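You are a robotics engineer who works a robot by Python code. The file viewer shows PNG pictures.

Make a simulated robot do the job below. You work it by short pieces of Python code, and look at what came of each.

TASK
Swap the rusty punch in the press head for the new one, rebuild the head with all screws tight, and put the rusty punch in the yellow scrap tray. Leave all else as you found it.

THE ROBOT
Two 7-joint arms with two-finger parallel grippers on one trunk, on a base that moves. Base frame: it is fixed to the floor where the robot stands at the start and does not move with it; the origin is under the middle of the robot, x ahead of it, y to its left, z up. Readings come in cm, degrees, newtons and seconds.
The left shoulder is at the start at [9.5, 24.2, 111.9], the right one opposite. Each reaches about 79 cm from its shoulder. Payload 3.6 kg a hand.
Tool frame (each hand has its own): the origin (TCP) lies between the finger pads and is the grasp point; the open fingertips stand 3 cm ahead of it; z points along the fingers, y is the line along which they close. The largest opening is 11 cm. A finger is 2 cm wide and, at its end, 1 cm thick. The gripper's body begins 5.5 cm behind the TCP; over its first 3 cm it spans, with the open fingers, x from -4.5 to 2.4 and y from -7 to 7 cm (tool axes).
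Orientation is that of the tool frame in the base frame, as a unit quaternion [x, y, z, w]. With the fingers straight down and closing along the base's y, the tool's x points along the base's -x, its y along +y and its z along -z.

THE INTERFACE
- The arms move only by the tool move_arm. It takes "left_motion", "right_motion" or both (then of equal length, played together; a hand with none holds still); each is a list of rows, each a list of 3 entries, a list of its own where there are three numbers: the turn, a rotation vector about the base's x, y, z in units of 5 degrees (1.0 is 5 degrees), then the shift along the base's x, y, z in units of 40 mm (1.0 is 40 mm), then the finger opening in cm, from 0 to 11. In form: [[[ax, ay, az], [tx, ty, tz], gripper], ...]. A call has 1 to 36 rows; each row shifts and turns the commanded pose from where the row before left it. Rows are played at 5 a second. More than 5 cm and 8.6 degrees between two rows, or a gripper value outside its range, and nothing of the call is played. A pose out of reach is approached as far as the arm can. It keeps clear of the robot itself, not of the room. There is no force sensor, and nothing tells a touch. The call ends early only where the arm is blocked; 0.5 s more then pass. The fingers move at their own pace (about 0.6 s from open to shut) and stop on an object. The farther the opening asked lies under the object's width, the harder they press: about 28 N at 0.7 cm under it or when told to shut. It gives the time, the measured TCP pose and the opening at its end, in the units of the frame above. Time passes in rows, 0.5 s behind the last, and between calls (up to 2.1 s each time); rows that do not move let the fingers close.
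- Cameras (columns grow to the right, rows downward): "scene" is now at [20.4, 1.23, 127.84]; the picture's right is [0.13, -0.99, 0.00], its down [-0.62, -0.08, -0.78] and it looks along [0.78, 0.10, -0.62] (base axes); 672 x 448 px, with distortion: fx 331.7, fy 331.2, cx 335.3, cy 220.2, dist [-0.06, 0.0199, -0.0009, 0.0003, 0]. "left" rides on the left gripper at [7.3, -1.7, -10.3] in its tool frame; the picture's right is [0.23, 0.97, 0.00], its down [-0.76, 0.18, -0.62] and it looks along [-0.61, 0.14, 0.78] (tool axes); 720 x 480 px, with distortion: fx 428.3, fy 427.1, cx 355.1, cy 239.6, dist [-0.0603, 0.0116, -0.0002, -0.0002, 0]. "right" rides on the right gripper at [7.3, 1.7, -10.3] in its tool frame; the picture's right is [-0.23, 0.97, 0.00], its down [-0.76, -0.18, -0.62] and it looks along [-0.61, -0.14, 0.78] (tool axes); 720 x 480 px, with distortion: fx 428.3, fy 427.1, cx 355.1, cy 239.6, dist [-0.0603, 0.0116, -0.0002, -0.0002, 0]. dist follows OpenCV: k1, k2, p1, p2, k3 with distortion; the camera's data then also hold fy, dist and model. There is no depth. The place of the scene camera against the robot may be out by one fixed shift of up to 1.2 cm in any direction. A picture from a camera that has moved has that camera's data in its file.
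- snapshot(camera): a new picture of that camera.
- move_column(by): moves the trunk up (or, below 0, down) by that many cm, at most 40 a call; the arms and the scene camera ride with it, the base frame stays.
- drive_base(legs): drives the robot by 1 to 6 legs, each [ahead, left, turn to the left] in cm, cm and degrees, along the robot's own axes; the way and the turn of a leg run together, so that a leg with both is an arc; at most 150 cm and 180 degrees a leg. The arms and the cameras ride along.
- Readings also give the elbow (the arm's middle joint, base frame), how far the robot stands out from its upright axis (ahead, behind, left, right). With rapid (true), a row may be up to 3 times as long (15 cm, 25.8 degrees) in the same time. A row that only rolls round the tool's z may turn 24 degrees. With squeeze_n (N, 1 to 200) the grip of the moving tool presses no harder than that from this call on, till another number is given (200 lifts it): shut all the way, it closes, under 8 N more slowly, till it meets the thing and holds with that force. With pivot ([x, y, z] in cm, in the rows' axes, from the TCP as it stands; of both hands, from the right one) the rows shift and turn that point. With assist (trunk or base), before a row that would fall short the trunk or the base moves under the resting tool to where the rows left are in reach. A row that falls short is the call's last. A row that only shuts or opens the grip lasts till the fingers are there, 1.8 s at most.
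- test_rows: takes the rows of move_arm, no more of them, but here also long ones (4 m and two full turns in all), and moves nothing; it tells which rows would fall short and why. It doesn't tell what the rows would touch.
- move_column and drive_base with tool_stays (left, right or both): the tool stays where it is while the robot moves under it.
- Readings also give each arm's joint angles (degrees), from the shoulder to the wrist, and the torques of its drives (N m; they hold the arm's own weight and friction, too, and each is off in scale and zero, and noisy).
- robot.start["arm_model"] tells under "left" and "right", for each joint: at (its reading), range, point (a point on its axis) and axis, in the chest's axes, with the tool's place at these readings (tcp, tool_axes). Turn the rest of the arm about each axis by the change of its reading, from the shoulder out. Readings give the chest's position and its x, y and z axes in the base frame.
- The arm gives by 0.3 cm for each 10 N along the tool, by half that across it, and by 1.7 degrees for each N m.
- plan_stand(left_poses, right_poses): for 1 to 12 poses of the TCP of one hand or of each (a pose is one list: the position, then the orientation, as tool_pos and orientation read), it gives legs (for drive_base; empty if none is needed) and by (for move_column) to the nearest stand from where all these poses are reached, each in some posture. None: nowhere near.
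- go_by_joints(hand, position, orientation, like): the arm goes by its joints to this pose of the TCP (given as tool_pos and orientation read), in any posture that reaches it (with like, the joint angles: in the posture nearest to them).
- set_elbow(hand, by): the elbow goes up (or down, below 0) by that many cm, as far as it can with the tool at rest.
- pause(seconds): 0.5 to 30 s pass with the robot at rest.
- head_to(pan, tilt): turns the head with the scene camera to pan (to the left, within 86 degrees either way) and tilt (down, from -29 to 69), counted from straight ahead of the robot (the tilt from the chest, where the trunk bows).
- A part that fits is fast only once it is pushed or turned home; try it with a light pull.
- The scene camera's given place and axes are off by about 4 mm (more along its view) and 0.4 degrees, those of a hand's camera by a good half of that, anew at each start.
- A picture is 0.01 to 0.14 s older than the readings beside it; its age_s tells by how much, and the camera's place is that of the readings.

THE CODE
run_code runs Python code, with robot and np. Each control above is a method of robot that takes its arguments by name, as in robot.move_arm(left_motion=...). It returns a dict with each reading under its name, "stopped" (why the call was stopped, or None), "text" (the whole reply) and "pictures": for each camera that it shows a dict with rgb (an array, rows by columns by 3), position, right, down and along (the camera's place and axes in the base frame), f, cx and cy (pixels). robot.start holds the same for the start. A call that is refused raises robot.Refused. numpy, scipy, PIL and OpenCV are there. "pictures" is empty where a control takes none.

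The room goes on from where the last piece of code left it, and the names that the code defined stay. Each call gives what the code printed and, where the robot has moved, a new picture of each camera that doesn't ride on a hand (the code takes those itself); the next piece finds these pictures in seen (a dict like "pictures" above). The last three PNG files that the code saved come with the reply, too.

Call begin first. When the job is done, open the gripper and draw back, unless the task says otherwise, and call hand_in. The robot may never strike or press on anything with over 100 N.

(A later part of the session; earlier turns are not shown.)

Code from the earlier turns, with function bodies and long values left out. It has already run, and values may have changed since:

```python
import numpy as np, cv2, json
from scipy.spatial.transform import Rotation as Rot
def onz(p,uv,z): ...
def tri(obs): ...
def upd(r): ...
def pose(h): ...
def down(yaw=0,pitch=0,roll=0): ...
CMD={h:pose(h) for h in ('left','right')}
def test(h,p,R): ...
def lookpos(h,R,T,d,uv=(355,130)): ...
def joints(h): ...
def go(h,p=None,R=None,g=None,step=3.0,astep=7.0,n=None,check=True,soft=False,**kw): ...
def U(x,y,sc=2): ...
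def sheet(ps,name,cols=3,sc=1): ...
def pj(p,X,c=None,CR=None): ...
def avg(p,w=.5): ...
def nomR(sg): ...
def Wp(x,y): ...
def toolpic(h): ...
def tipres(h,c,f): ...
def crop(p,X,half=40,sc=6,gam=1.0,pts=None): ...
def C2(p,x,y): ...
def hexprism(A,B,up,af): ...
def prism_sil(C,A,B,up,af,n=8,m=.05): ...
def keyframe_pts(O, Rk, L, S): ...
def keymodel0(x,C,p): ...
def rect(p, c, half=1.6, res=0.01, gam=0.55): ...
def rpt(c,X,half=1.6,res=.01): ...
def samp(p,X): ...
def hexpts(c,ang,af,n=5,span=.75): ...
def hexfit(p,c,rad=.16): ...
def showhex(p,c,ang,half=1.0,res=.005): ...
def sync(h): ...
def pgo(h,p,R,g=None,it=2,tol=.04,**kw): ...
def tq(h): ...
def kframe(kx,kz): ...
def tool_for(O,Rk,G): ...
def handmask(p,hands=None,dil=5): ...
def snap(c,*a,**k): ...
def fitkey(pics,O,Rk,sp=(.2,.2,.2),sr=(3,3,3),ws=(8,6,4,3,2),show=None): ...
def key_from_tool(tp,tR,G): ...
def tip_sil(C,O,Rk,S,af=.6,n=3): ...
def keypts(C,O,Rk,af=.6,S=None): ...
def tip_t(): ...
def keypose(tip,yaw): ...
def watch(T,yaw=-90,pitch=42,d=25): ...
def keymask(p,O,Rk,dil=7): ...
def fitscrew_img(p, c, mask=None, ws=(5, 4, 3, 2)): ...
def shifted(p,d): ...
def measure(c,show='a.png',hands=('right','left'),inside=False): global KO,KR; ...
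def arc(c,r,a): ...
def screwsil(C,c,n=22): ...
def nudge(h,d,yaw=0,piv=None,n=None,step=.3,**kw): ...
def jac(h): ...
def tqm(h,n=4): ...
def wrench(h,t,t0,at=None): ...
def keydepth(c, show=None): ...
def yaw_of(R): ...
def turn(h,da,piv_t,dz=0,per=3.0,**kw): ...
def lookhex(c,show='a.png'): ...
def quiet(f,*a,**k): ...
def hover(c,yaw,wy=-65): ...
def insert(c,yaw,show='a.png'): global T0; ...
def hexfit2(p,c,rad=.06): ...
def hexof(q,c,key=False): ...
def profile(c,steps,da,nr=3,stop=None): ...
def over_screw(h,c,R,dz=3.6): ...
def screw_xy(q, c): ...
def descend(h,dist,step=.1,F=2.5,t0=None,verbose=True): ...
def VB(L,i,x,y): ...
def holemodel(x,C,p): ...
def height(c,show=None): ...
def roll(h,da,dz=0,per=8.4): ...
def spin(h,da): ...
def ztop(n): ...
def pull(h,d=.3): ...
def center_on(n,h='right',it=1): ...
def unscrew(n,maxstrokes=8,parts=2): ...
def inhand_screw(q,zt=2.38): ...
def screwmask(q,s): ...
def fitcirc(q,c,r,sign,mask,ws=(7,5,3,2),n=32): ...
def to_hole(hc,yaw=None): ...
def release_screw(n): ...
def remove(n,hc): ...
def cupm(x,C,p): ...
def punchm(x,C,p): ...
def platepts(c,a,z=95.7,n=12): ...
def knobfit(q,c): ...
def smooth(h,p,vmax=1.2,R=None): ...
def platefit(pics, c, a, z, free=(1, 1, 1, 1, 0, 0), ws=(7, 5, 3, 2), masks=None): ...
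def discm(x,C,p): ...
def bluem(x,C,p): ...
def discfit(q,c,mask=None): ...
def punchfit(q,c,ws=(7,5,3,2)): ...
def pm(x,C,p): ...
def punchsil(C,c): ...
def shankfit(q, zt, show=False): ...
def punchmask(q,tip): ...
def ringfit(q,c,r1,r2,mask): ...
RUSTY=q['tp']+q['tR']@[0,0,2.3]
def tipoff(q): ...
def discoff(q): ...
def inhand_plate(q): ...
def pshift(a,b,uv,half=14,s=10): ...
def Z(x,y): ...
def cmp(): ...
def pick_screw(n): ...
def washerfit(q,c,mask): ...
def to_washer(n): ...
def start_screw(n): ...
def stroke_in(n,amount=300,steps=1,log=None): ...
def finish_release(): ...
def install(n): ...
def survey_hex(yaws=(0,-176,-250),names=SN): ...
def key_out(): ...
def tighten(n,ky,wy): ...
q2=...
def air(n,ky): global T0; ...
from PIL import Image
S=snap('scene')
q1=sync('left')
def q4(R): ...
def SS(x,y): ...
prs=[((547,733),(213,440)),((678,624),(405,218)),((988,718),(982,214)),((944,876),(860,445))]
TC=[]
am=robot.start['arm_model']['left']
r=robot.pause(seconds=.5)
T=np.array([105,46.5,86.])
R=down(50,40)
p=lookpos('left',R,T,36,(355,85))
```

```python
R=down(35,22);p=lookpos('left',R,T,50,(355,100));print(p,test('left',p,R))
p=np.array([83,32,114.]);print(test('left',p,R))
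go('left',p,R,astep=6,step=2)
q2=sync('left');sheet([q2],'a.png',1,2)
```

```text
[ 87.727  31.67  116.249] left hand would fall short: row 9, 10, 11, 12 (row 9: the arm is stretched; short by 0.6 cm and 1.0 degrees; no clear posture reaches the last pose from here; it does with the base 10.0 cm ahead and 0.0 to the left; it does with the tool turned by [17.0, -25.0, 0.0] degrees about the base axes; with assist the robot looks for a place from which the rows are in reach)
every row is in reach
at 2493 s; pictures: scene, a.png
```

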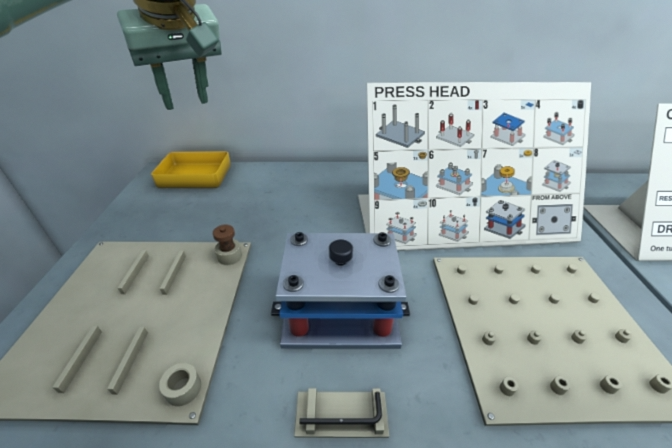

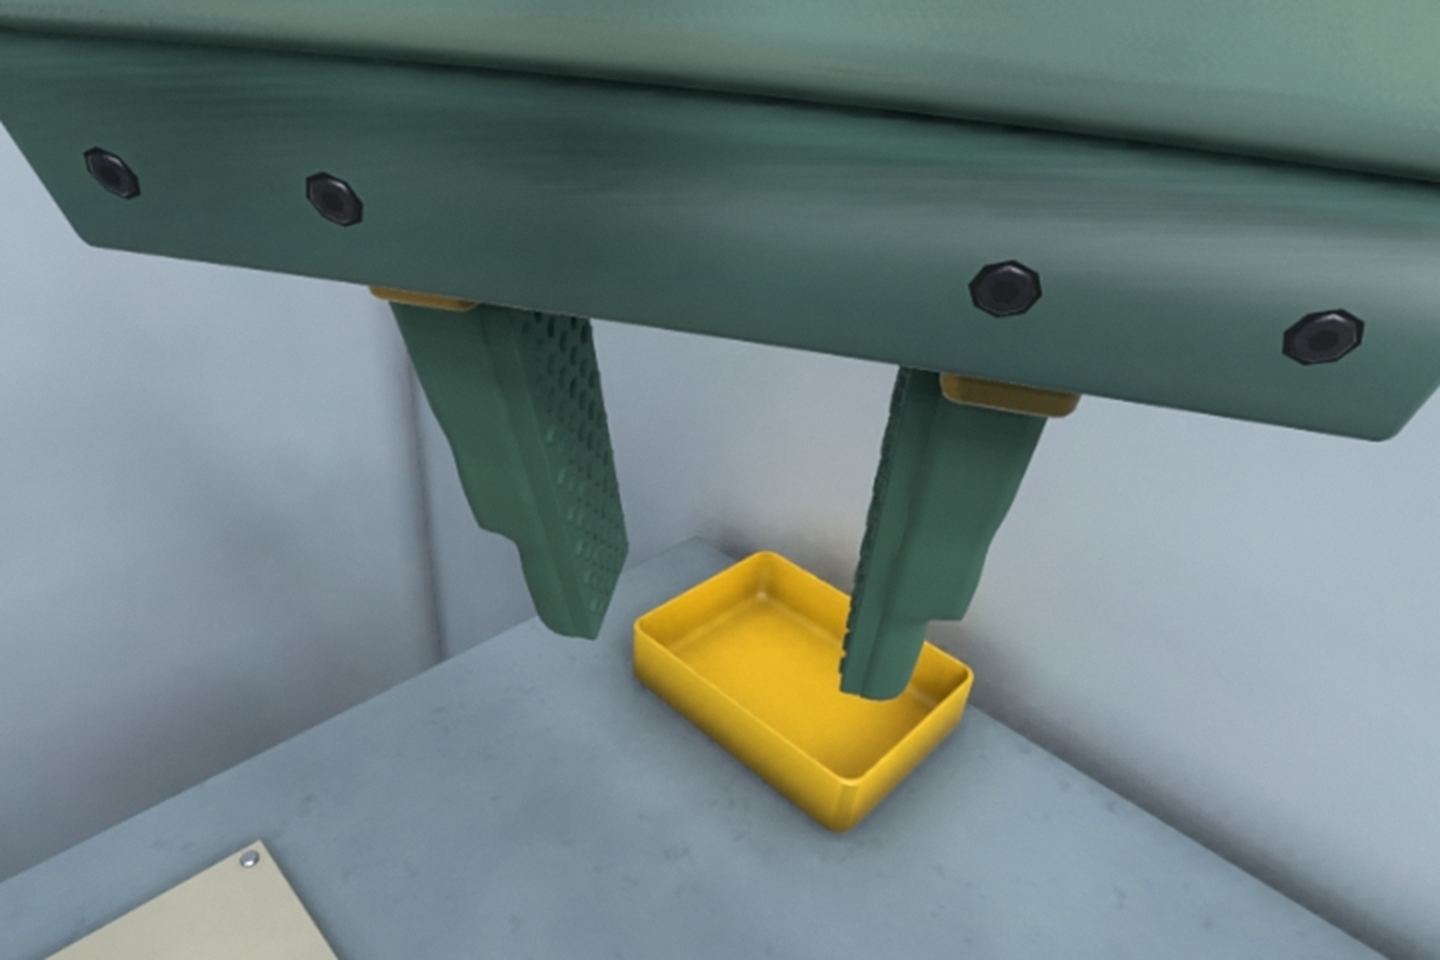

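```python
prs=[((549,733),(637,622)),((679,626),(766,552)),((986,720),(971,671)),((942,875),(849,783))]
TC=[]
for a,b in prs:
    X,e=tri([(q1,U(*a)),(q2,U(*b))]);TC.append(X);print(X,e)
TC=np.array(TC);print(TC.mean(0))
print('table corner',tri([(q1,U(560,632)),(q2,U(696,538))]))
print(RUSTY)
go('left',[76.2,28.3,108],down(3.4),g=5.5,step=2,astep=6)
q=pgo('left',np.array([RUSTY[0],RUSTY[1],RUSTY[2]+5.0]),down(3.4))
c=punchfit(q,np.array(RUSTY,float));print(c,q['tp'])
sheet([q],'a.png',1,2)
```

```text
[99.879 54.562 88.488] [0.018, 0.018]
[110.438  54.512  89.02 ] [0.017, 0.017]
[111.266  39.329  89.07 ] [0.121, 0.121]
[99.955 38.81  89.2  ] [0.027, 0.027]
[105.385  46.803  88.944]
table corner (array([111.479,  62.293,  85.534]), [0.089, 0.089])
[76.173 28.28  92.129]
[76.169 28.203 92.129] [76.321 28.176 97.092]
at 2499 s; pictures: scene, a.png
```

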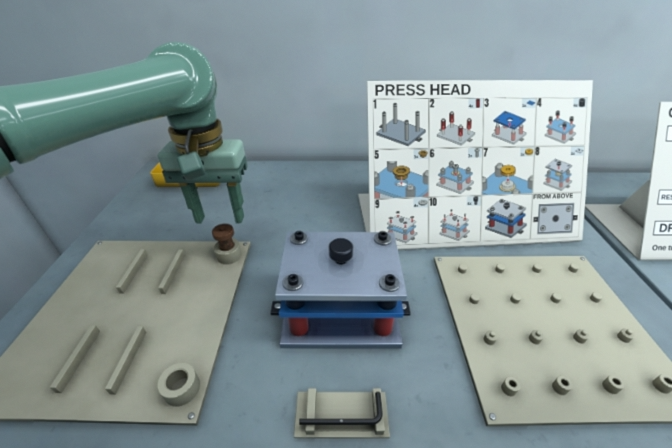

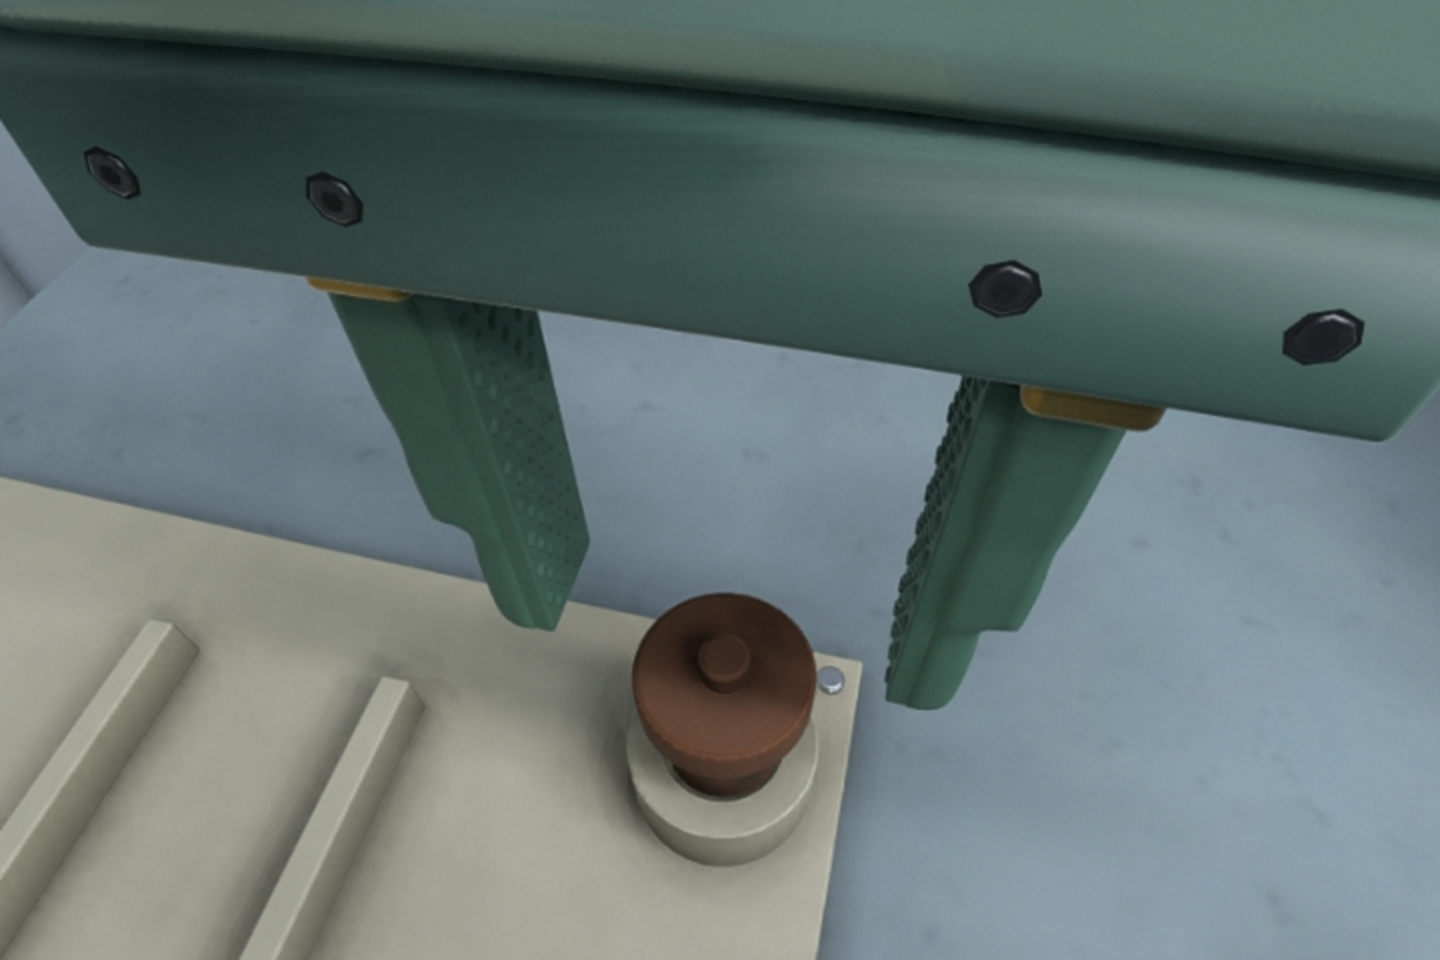

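```python
Rg=down(3.4)
pgo('left',np.array([c[0],c[1],c[2]+1.5]),Rg,step=.8)
go('left',g=4.1,n=2)
r=go('left',g=0,n=1,squeeze_n=200)
r=robot.pause(seconds=.6);upd(r);print(r['left_width'],r['left_tool_pos'])
t0=tqm('left',3)
nudge('left',[0,0,.6],step=.3);print(wrench('left',tqm('left',2),t0))
nudge('left',[0,0,3.4],step=.6)
go('left',CMD['left'][0]+[0,0,8],step=1.5)
q=sync('left');r=robot.pause(seconds=.5);print(r['left_width'],r['left_tool_pos'])
sheet([q],'a.png',1,1)
```

```text
3.52 [76.07, 28.16, 93.8]
[-0.591 -0.036  2.183  0.093  0.033 -0.04 ]
3.52 [76.14, 28.22, 105.82]
at 2513 s; pictures: scene, a.png
```

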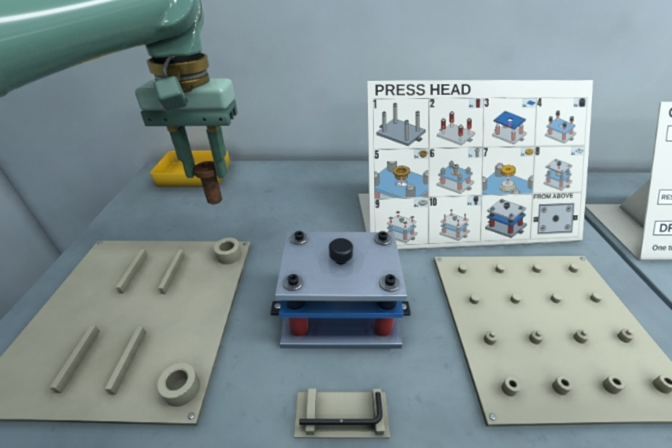

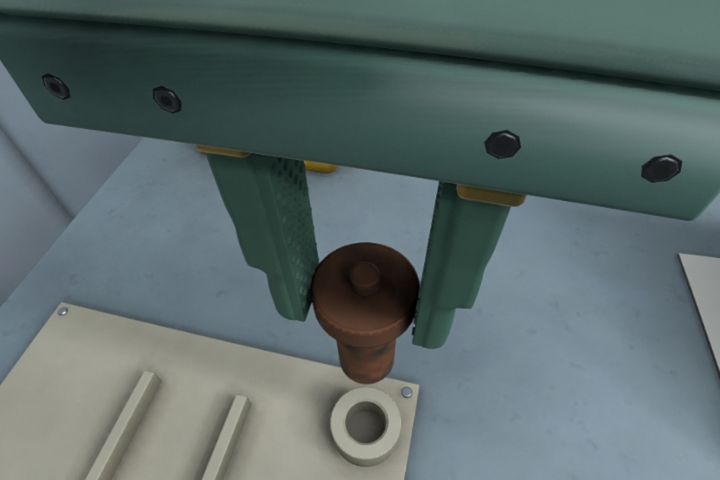

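```python
go('left',[70,32,110],down(3.4),step=1.5)
ims=[]
for pan,tilt in [(0,69),(55,69),(80,45),(-70,60)]:
    r=robot.head_to(pan=pan,tilt=tilt);upd(r);ims.append(snap('scene'))
robot.head_to(pan=0,tilt=38)
sheet([p['rgb'] for p in ims],'a.png',2,1.2)
FL=ims
```

```text
at 2523 s; pictures: scene, a.png
```

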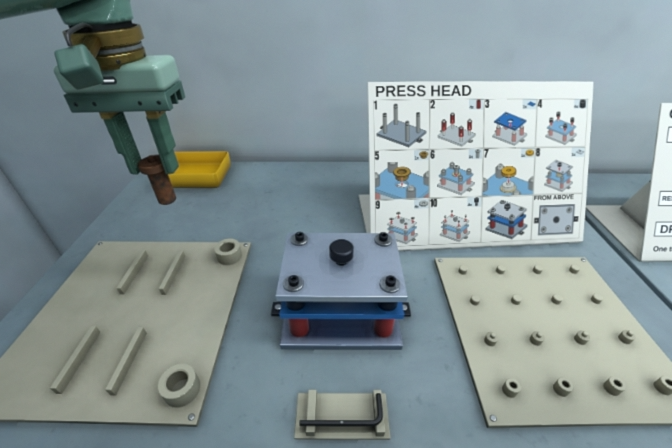

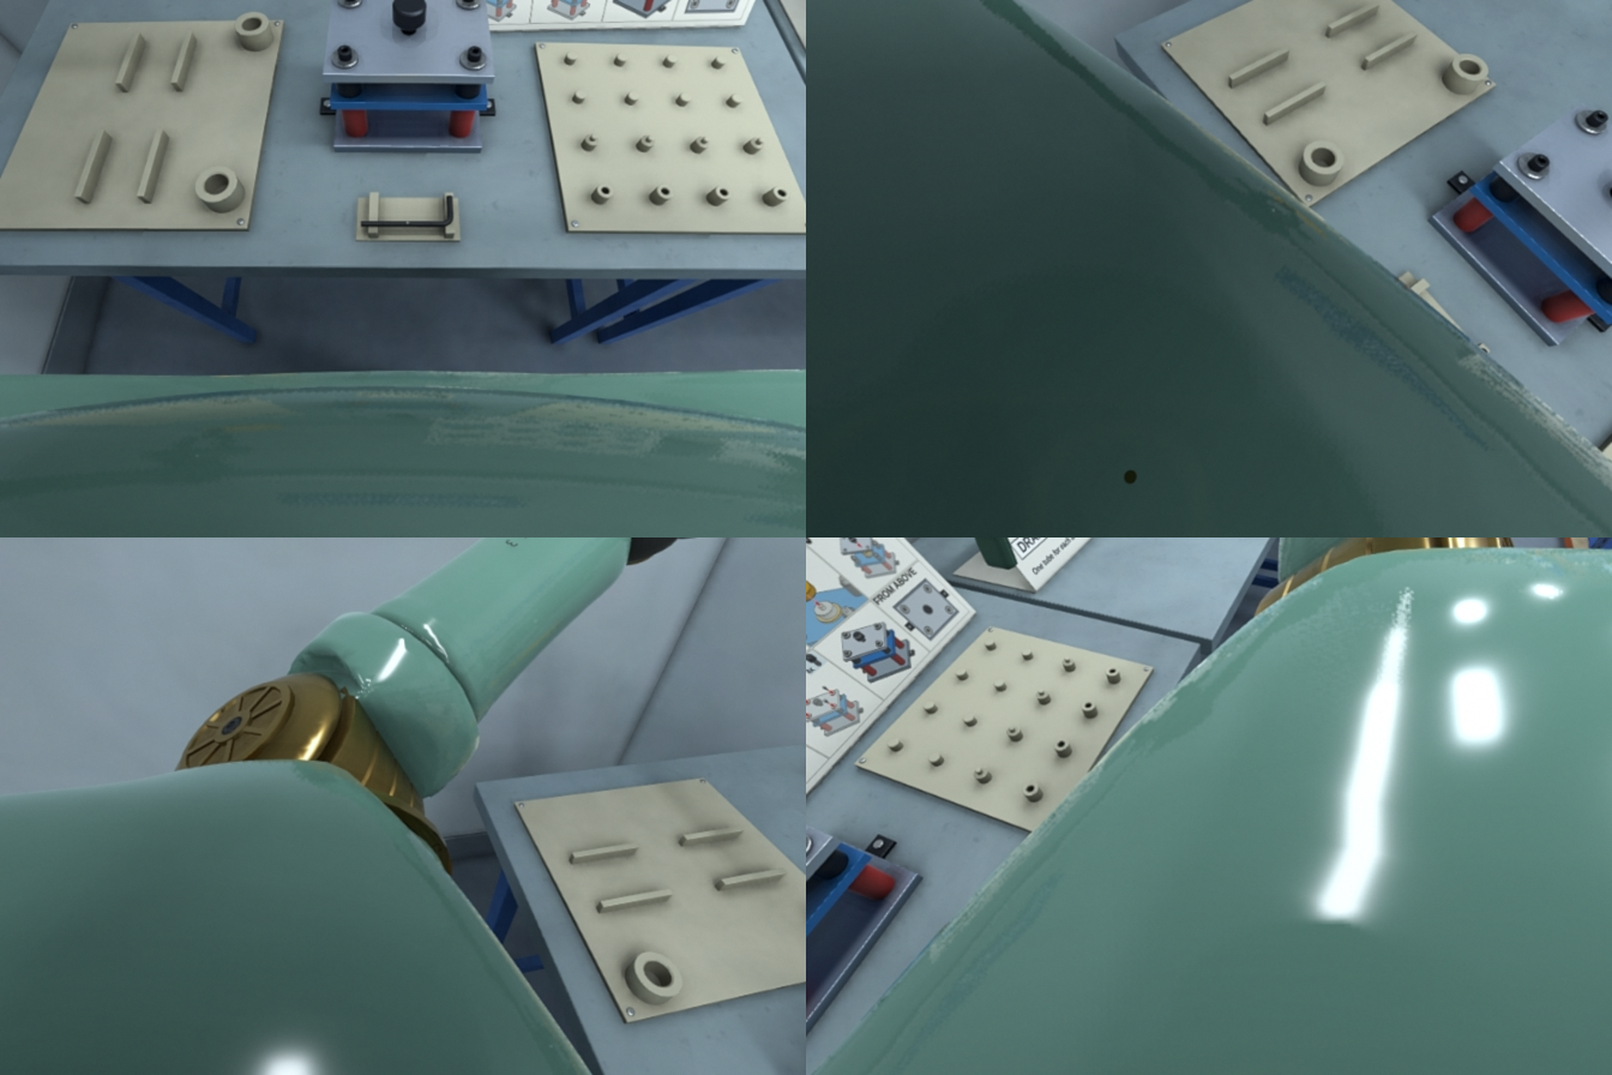

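```python
qa=snap('right')
R=down(-240);print(test('right',[40,-30,108],R))
go('right',[42,-32,108],R,astep=8)
qb=sync('right')
sheet([qa,qb],'a.png',2,1.3)
```

```text
right hand would fall short: row 12 (row 12: joint 4, 6 at its end (1 is at the shoulder); short by 0.7 cm and 3.0 degrees; the last pose is in reach with the trunk moved by -5.0 cm; with assist the robot looks for a place from which the rows are in reach)
at 2527 s; pictures: scene, a.png
```

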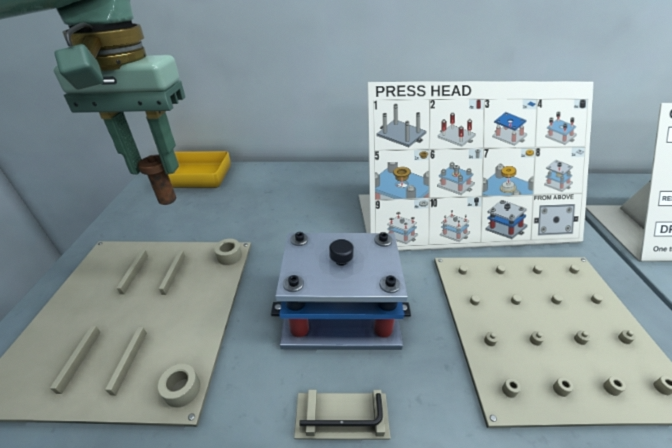

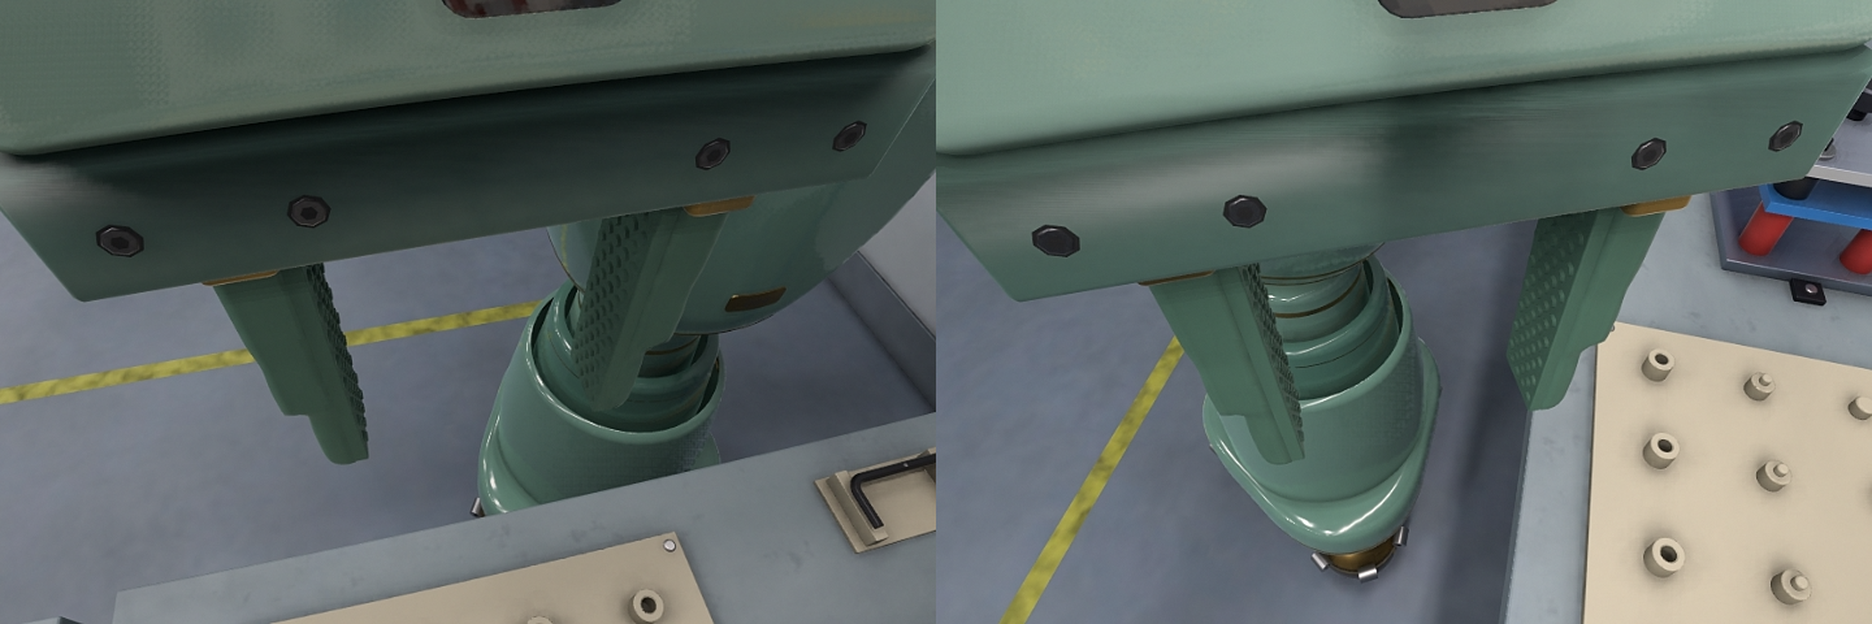

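```python
go('right',[46,-30,110],down(-180),astep=8)
r=robot.drive_base(legs=[[1.6,19.0,0]],tool_stays='left');upd(r);print(r['stopped'],r['robot x, y, heading'],r['left_tool_pos'],r['left_width'])
if r['stopped'] is None:
    r=robot.drive_base(legs=[[0,0,-38]],tool_stays='left');upd(r)
print(r['text'])
for h in('left','right'): CMD[h]=pose(h)
r=robot.head_to(pan=45,tilt=34);upd(r)
```

```text
None [15.36, 24.11, 4.0] [70.07, 32.05, 109.89] 3.52
clock: 2538.9
left_tool_pos: [69.91, 32.35, 109.96]
left_orientation: [-0.031, 1.0, -0.001, 0.001]
left_width: 3.52
left_joint angles: [153.3, 70.9, -118.0, 112.7, 159.3, -129.9, 124.8]
left_joint torques: [8.5, -7.0, 8.98, -0.69, 0.07, -0.07, -0.06]
left_elbow: [59.7, 58.15, 121.32]
right_tool_pos: [17.9, -22.69, 110.02]
right_orientation: [0.945, -0.326, 0.002, -0.001]
right_width: 6.01
right_joint angles: [98.4, 90.8, -45.4, 133.8, -133.2, 164.0, -19.2]
right_joint torques: [4.67, 0.42, 4.47, -2.52, 0.0, -0.02, 0.02]
right_elbow: [-6.69, -27.37, 114.32]
trunk travel left (down, up): [-23.9, 52.4]
robot x, y, heading: [15.17, 24.92, -34.2]
stands out: [46.7, 30.7, 60.0, 62.0]
chest position: [21.38, 20.47, 112.45]
chest axes: [[0.8116, -0.5459, -0.2081], [0.5581, 0.8298, 0.0], [0.1727, -0.1161, 0.9781]]
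head pan, tilt: [0.1, 37.9]
at 2540 s; pictures: scene
```

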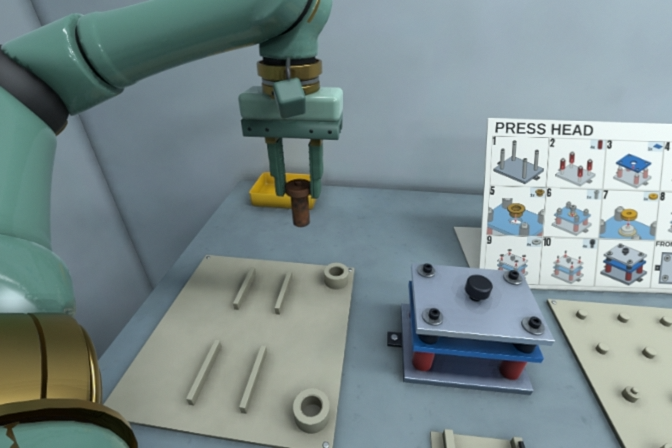

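```python
Rt=down(3.4,40)
smooth('left',[84,45,106],vmax=2,R=down(3.4,20))
for P in ([102.7,46.7,88.8],[103.5,46.7,88.8],[104,46.7,94],[103,46.7,99]):
    print(P,test('left',np.array(P),Rt)[:200])
smooth('left',[91,46,100],vmax=1.5,R=Rt)
q3=sync('left');S3=snap('scene');print(joints('left'),robot.pause(seconds=.5)['left_width'])
im=np.ascontiguousarray(q3['rgb'].copy())
im=cv2.resize(im,None,fx=2,fy=2,interpolation=cv2.INTER_CUBIC)
for v in pj(q3,TC): cv2.circle(im,(int(v[0]*2+.5),int(v[1]*2+.5)),4,(255,0,0),-1)
Image.fromarray(im[::-1,::-1]).save('a.png')
```

```text
[102.7, 46.7, 88.8] every row is in reach
[103.5, 46.7, 88.8] every row is in reach
[104, 46.7, 94] every row is in reach
[103, 46.7, 99] every row is in reach
[ 131.2   89.1 -115.5  100.4   82.7  -80.3   76.7] 3.52
at 2547 s; pictures: scene, a.png
```

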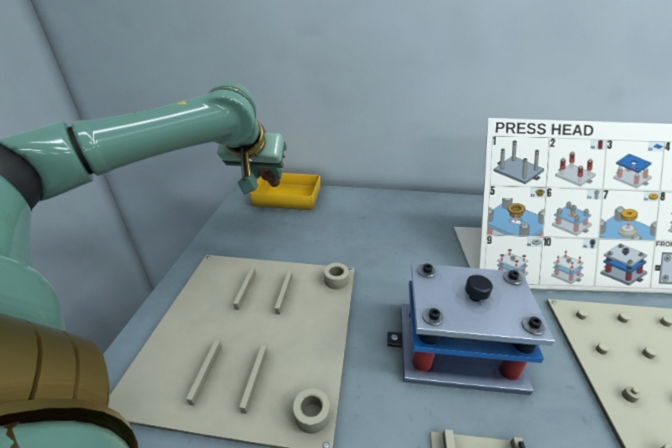

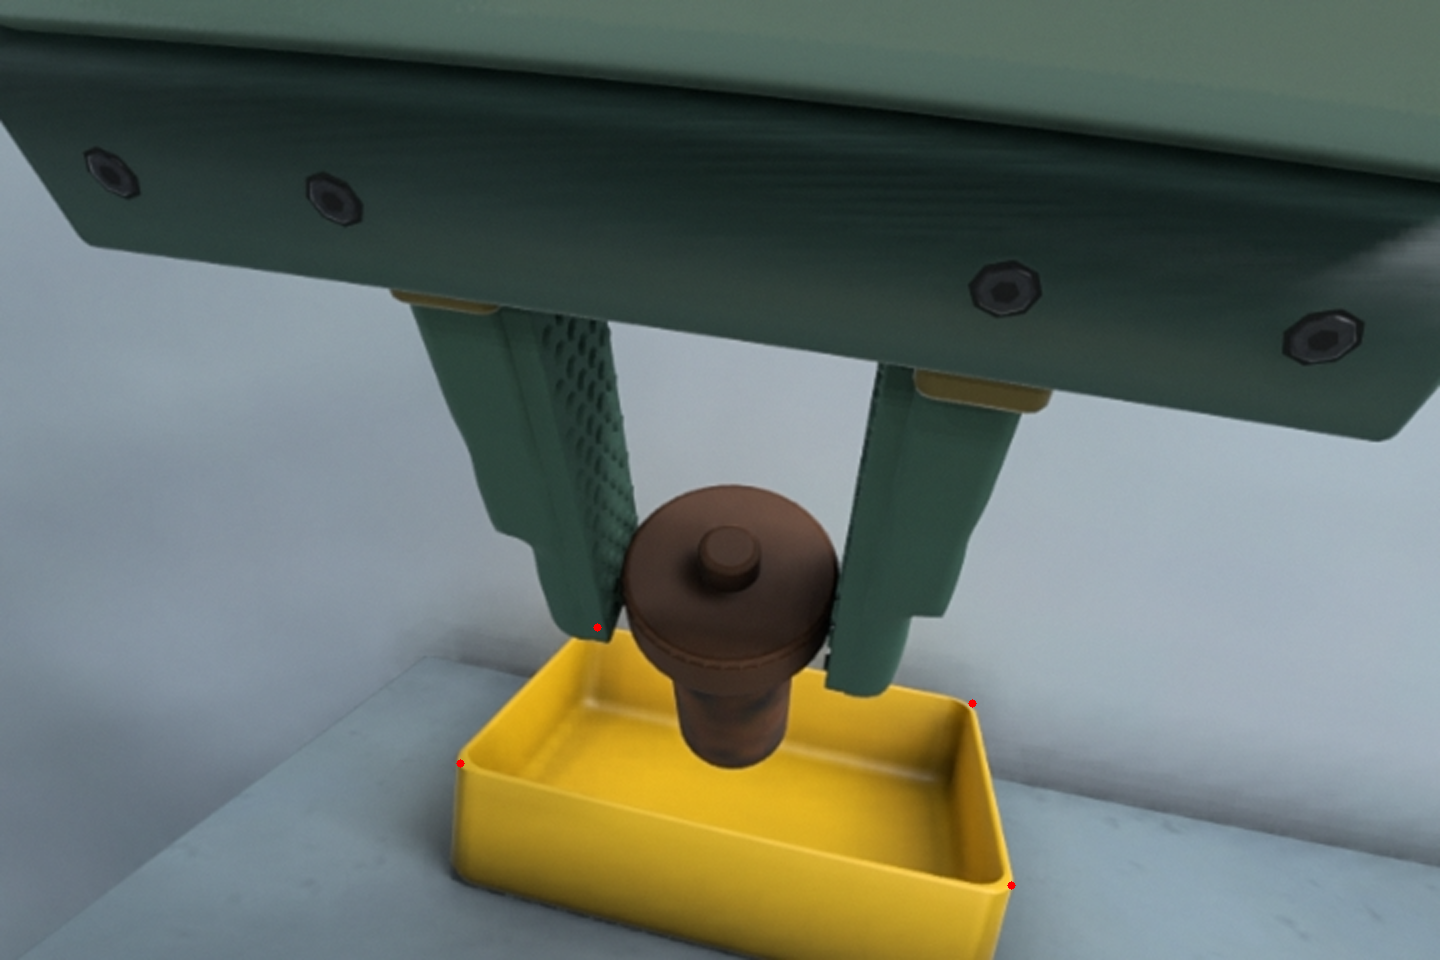

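```python
smooth('left',[103.2,46.6,99.5],vmax=1.5)
smooth('left',[103.9,46.7,93.4],vmax=.8)
q4_=pgo('left',np.array([103.9,46.7,93.2]),Rt)
print(q4_['tp'])
z,w=descend('left',1.6,.15,2.0)
q5=snap('left');print(q5['tp'])
sheet([q4_,q5],'a.png',2,1.2)
```

```text
[103.904  46.733  93.175]
descend [(0.15, 1.1), (0.3, 1.1), (0.45, 0.9), (0.6, -0.8), (0.75, 0.8), (0.9, 0.4), (1.05, 0.3), (1.2, 0.8), (1.35, -2.0), (1.5, -4.9)] w [-1.602  0.947 -4.912 -0.1   -0.259 -0.147]
[103.885  46.695  91.862]
at 2571 s; pictures: scene, a.png
```

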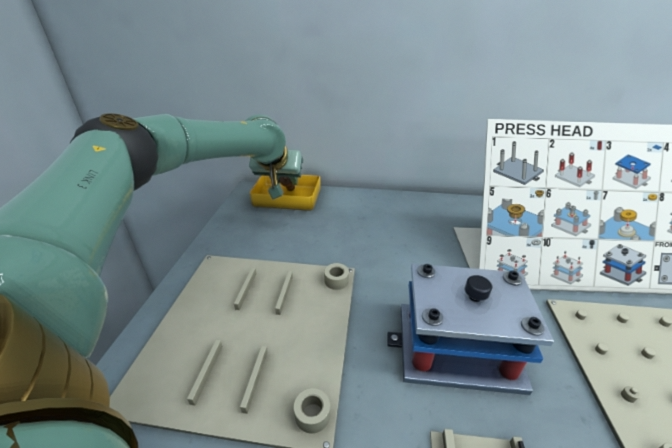

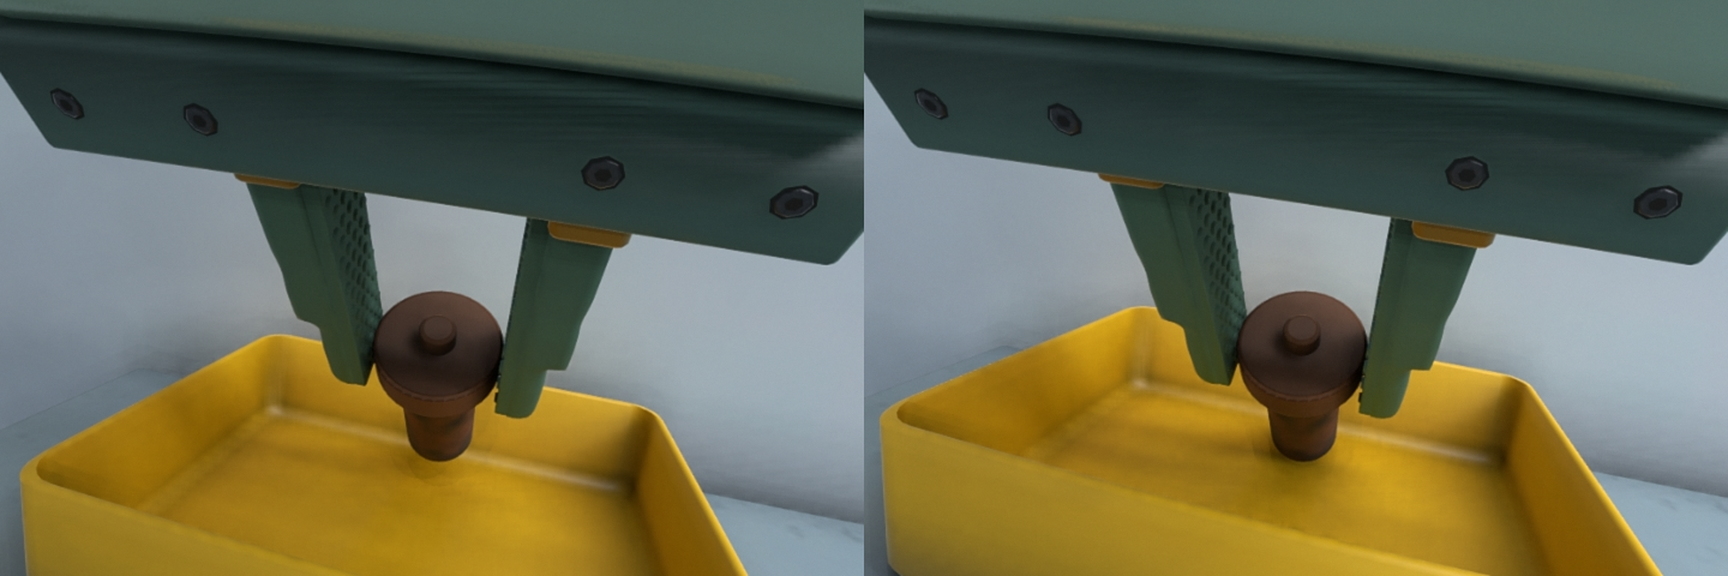

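```python
fw=np.array([np.cos(np.radians(3.4)),np.sin(np.radians(3.4)),0]);up=np.array([0,0,1.])
H0=CMD['left'][0]+2.17*Rt[:,2]+[0,0,.15]
Cc=H0+2.81*fw-5.21*up
def arcp(f):
    ph=np.radians(61.7+(20.5-61.7)*f);R=down(3.4,40-6*f)
    H=Cc+fw*(.5*f-5.92*np.cos(ph))+up*5.92*np.sin(ph)
    return H-2.17*R[:,2],R
print(H0,Cc,arcp(0)[0],arcp(1)[0],test('left',*arcp(1)))
r=go('left',n=3,squeeze_n=10);print(r['left_width'])
t0=tqm('left',3);ims=[]
for f in (.12,.25,.4):
    r=go('left',*arcp(f),n=4,check=False);print(f,r['left_width'],r['left_tool_pos'],wrench('left',tqm('left',2),t0))
    ims.append(snap('left'))
sheet(ims,'a.png',2,1.1)
```

```text
[105.292  46.783  90.188] [108.097  46.949  84.978] [103.903  46.7    91.852] [101.85   46.578  88.85 ] every row is in reach
3.56
0.12 3.56 [103.53, 46.7, 91.65] [-1.143 -0.222  2.923  0.046  0.119  0.095]
0.25 3.56 [103.06, 46.71, 91.45] [-0.312  0.431  1.744 -0.156  0.185 -0.118]
0.4 3.56 [102.58, 46.63, 91.09] [ 1.361  0.329 -0.456 -0.053  0.087 -0.014]
at 2581 s; pictures: scene, a.png
```

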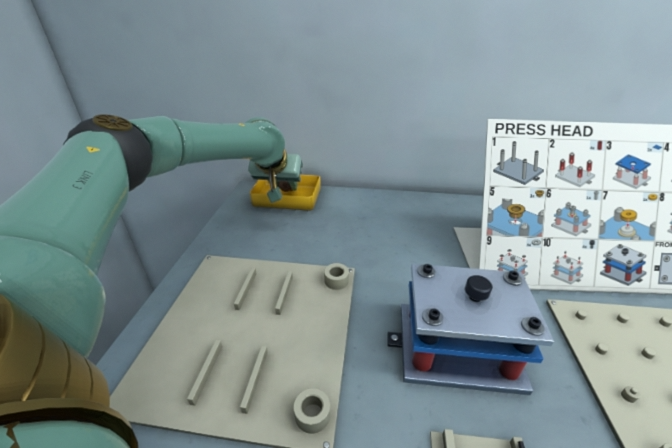

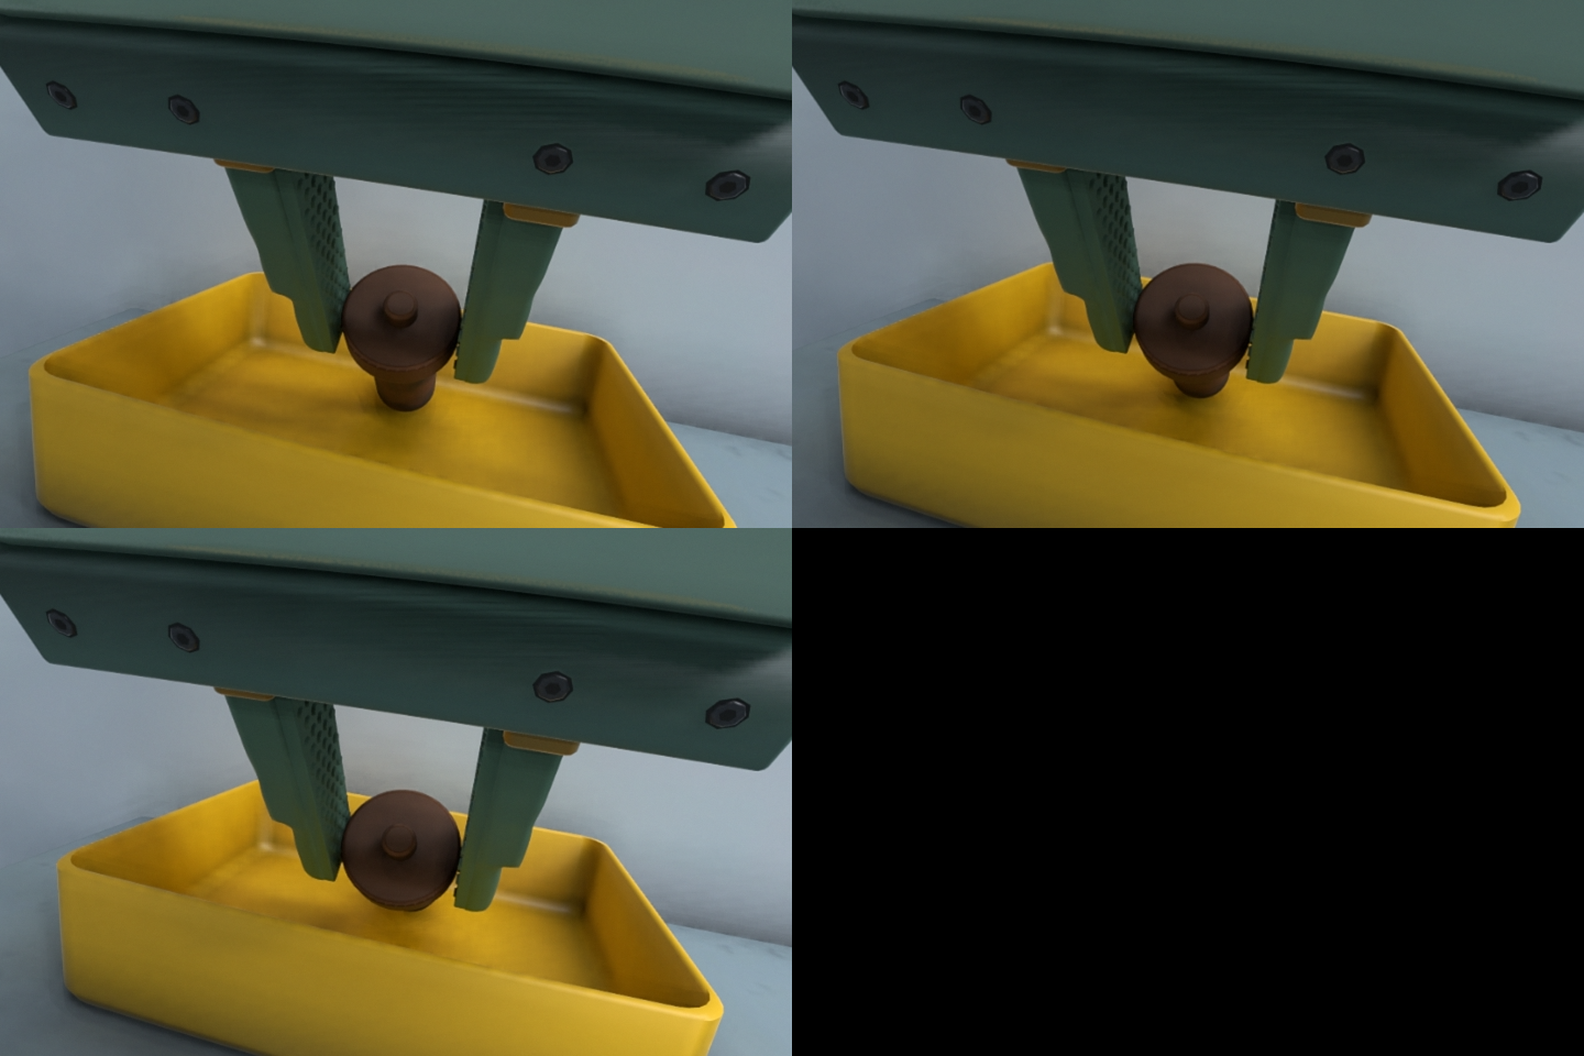

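```python
def arcp2(f):
    g=(f-.4)/.6;ph=np.radians(61.7+(20.5-61.7)*f);R=down(3.4,37.6-7.6*g)
    H=Cc+fw*(.2+.75*g-5.92*np.cos(ph))+up*5.92*np.sin(ph)
    return H-2.17*R[:,2],R
print(arcp2(1)[0],test('left',*arcp2(1)))
ims=[]
for f in (.55,.68,.8,.9):
    r=go('left',*arcp2(f),n=4,check=False);w=wrench('left',tqm('left',2),t0);print(f,r['left_width'],r['left_tool_pos'],w)
    ims.append(snap('left'))
    if np.linalg.norm(w[:3])>8: break
sheet(ims,'a.png',2,1.1)
```

```text
[102.427  46.613  88.93 ] every row is in reach
0.55 3.57 [102.47, 46.61, 90.52] [-1.779 -0.345  1.468  0.075 -0.215  0.056]
0.68 3.54 [102.47, 46.46, 90.24] [-5.018  1.771  3.061 -0.201 -0.541 -0.129]
0.8 3.56 [102.26, 46.51, 89.79] [-2.454  1.416  2.222 -0.126 -0.271 -0.071]
0.9 3.56 [102.35, 46.65, 89.34] [-1.853  1.595  3.01  -0.3   -0.051 -0.194]
at 2591 s; pictures: scene, a.png
```

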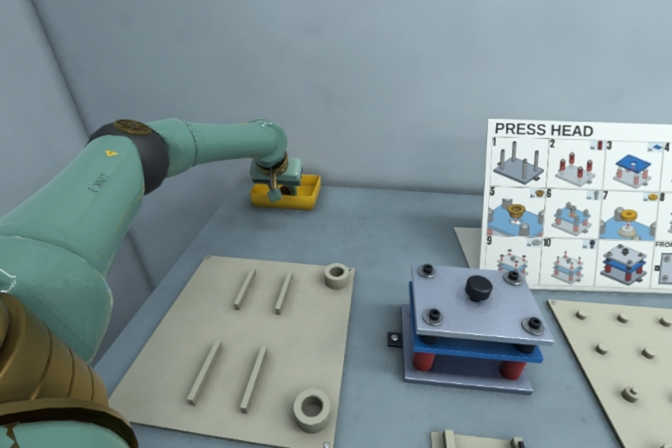

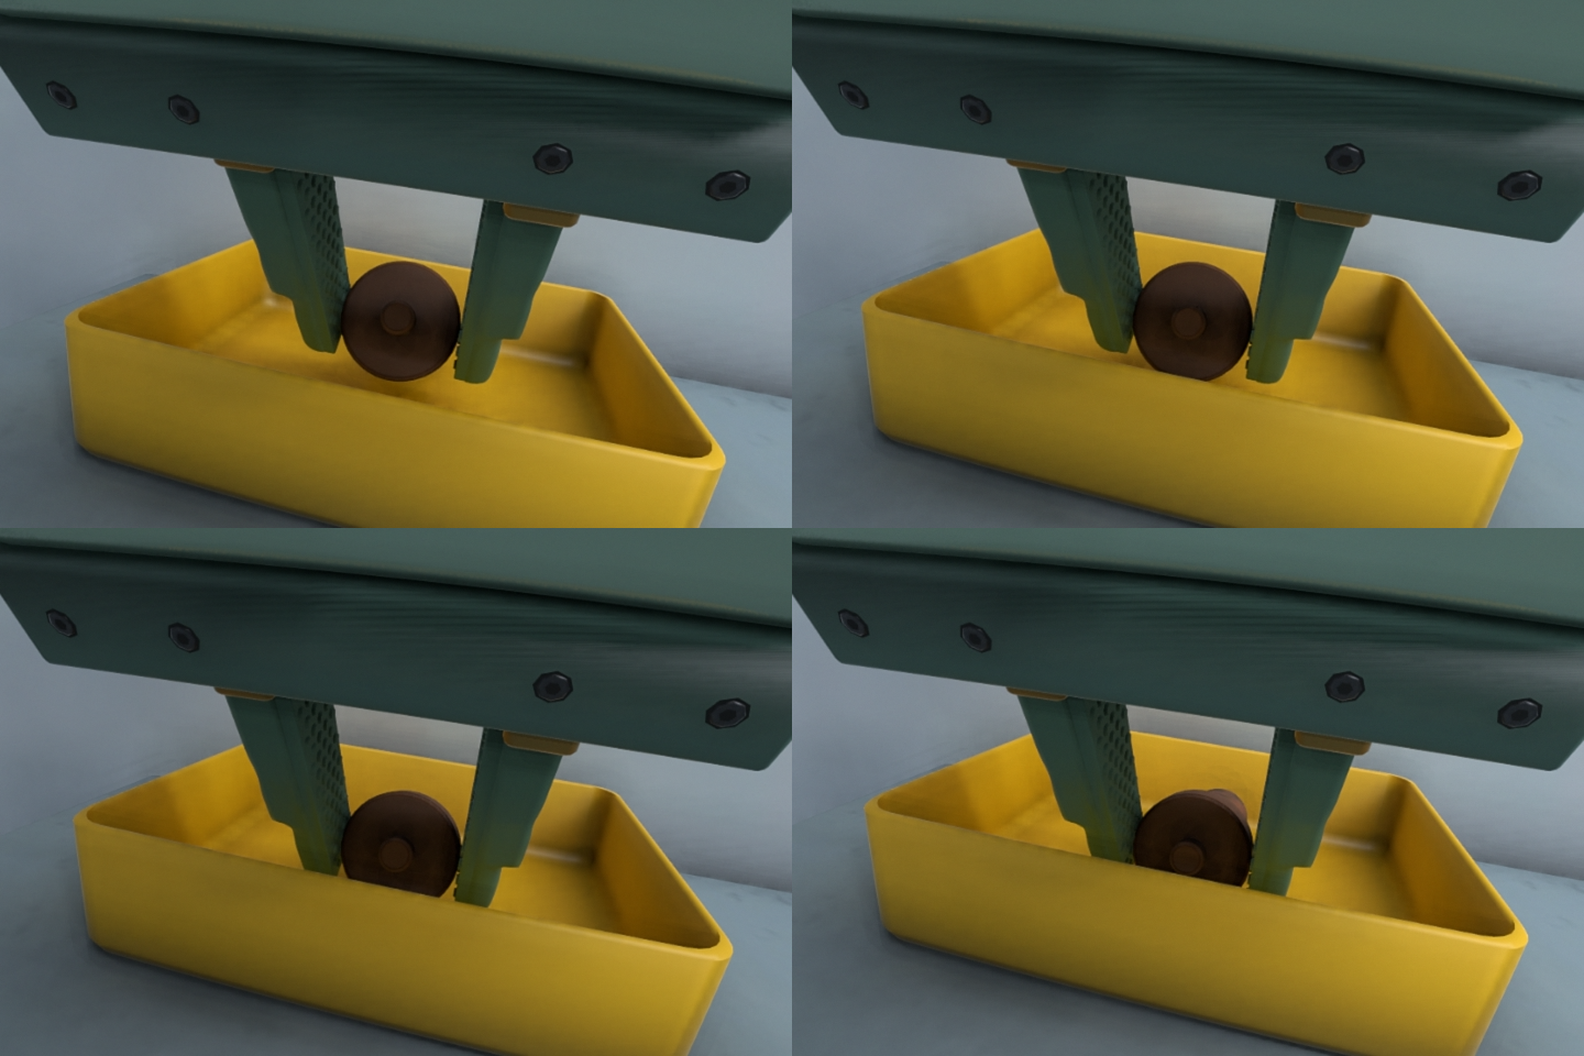

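```python
go('left',*arcp2(.97),n=3,check=False)
z,w=descend('left',.45,.15,2.0);print(pose('left')[0])
go('left',g=4.3,n=4);go('left',g=5.2,n=4)
qa=snap('left')
go('left',CMD['left'][0]+[-1.2,0,6.5],step=.8)
smooth('left',[96,46,104],vmax=1.5,R=down(3.4,20))
robot.pause(seconds=2)
qb=sync('left')
im=cv2.resize(qb['rgb'],None,fx=2,fy=2,interpolation=cv2.INTER_CUBIC)
for v in pj(qb,TC): cv2.circle(im,(int(v[0]*2+.5),int(v[1]*2+.5)),4,(255,0,0),-1)
Image.fromarray(im[::-1,::-1]).save('b.png');sheet([qa],'a.png',1,1)
```

```text
descend [(0.15, -1.8), (0.3, -3.3)] w [-2.537 -1.111 -3.275  0.121 -0.537  0.057]
[102.34  46.45  89.05]
at 2608 s; pictures: scene, b.png, a.png
```

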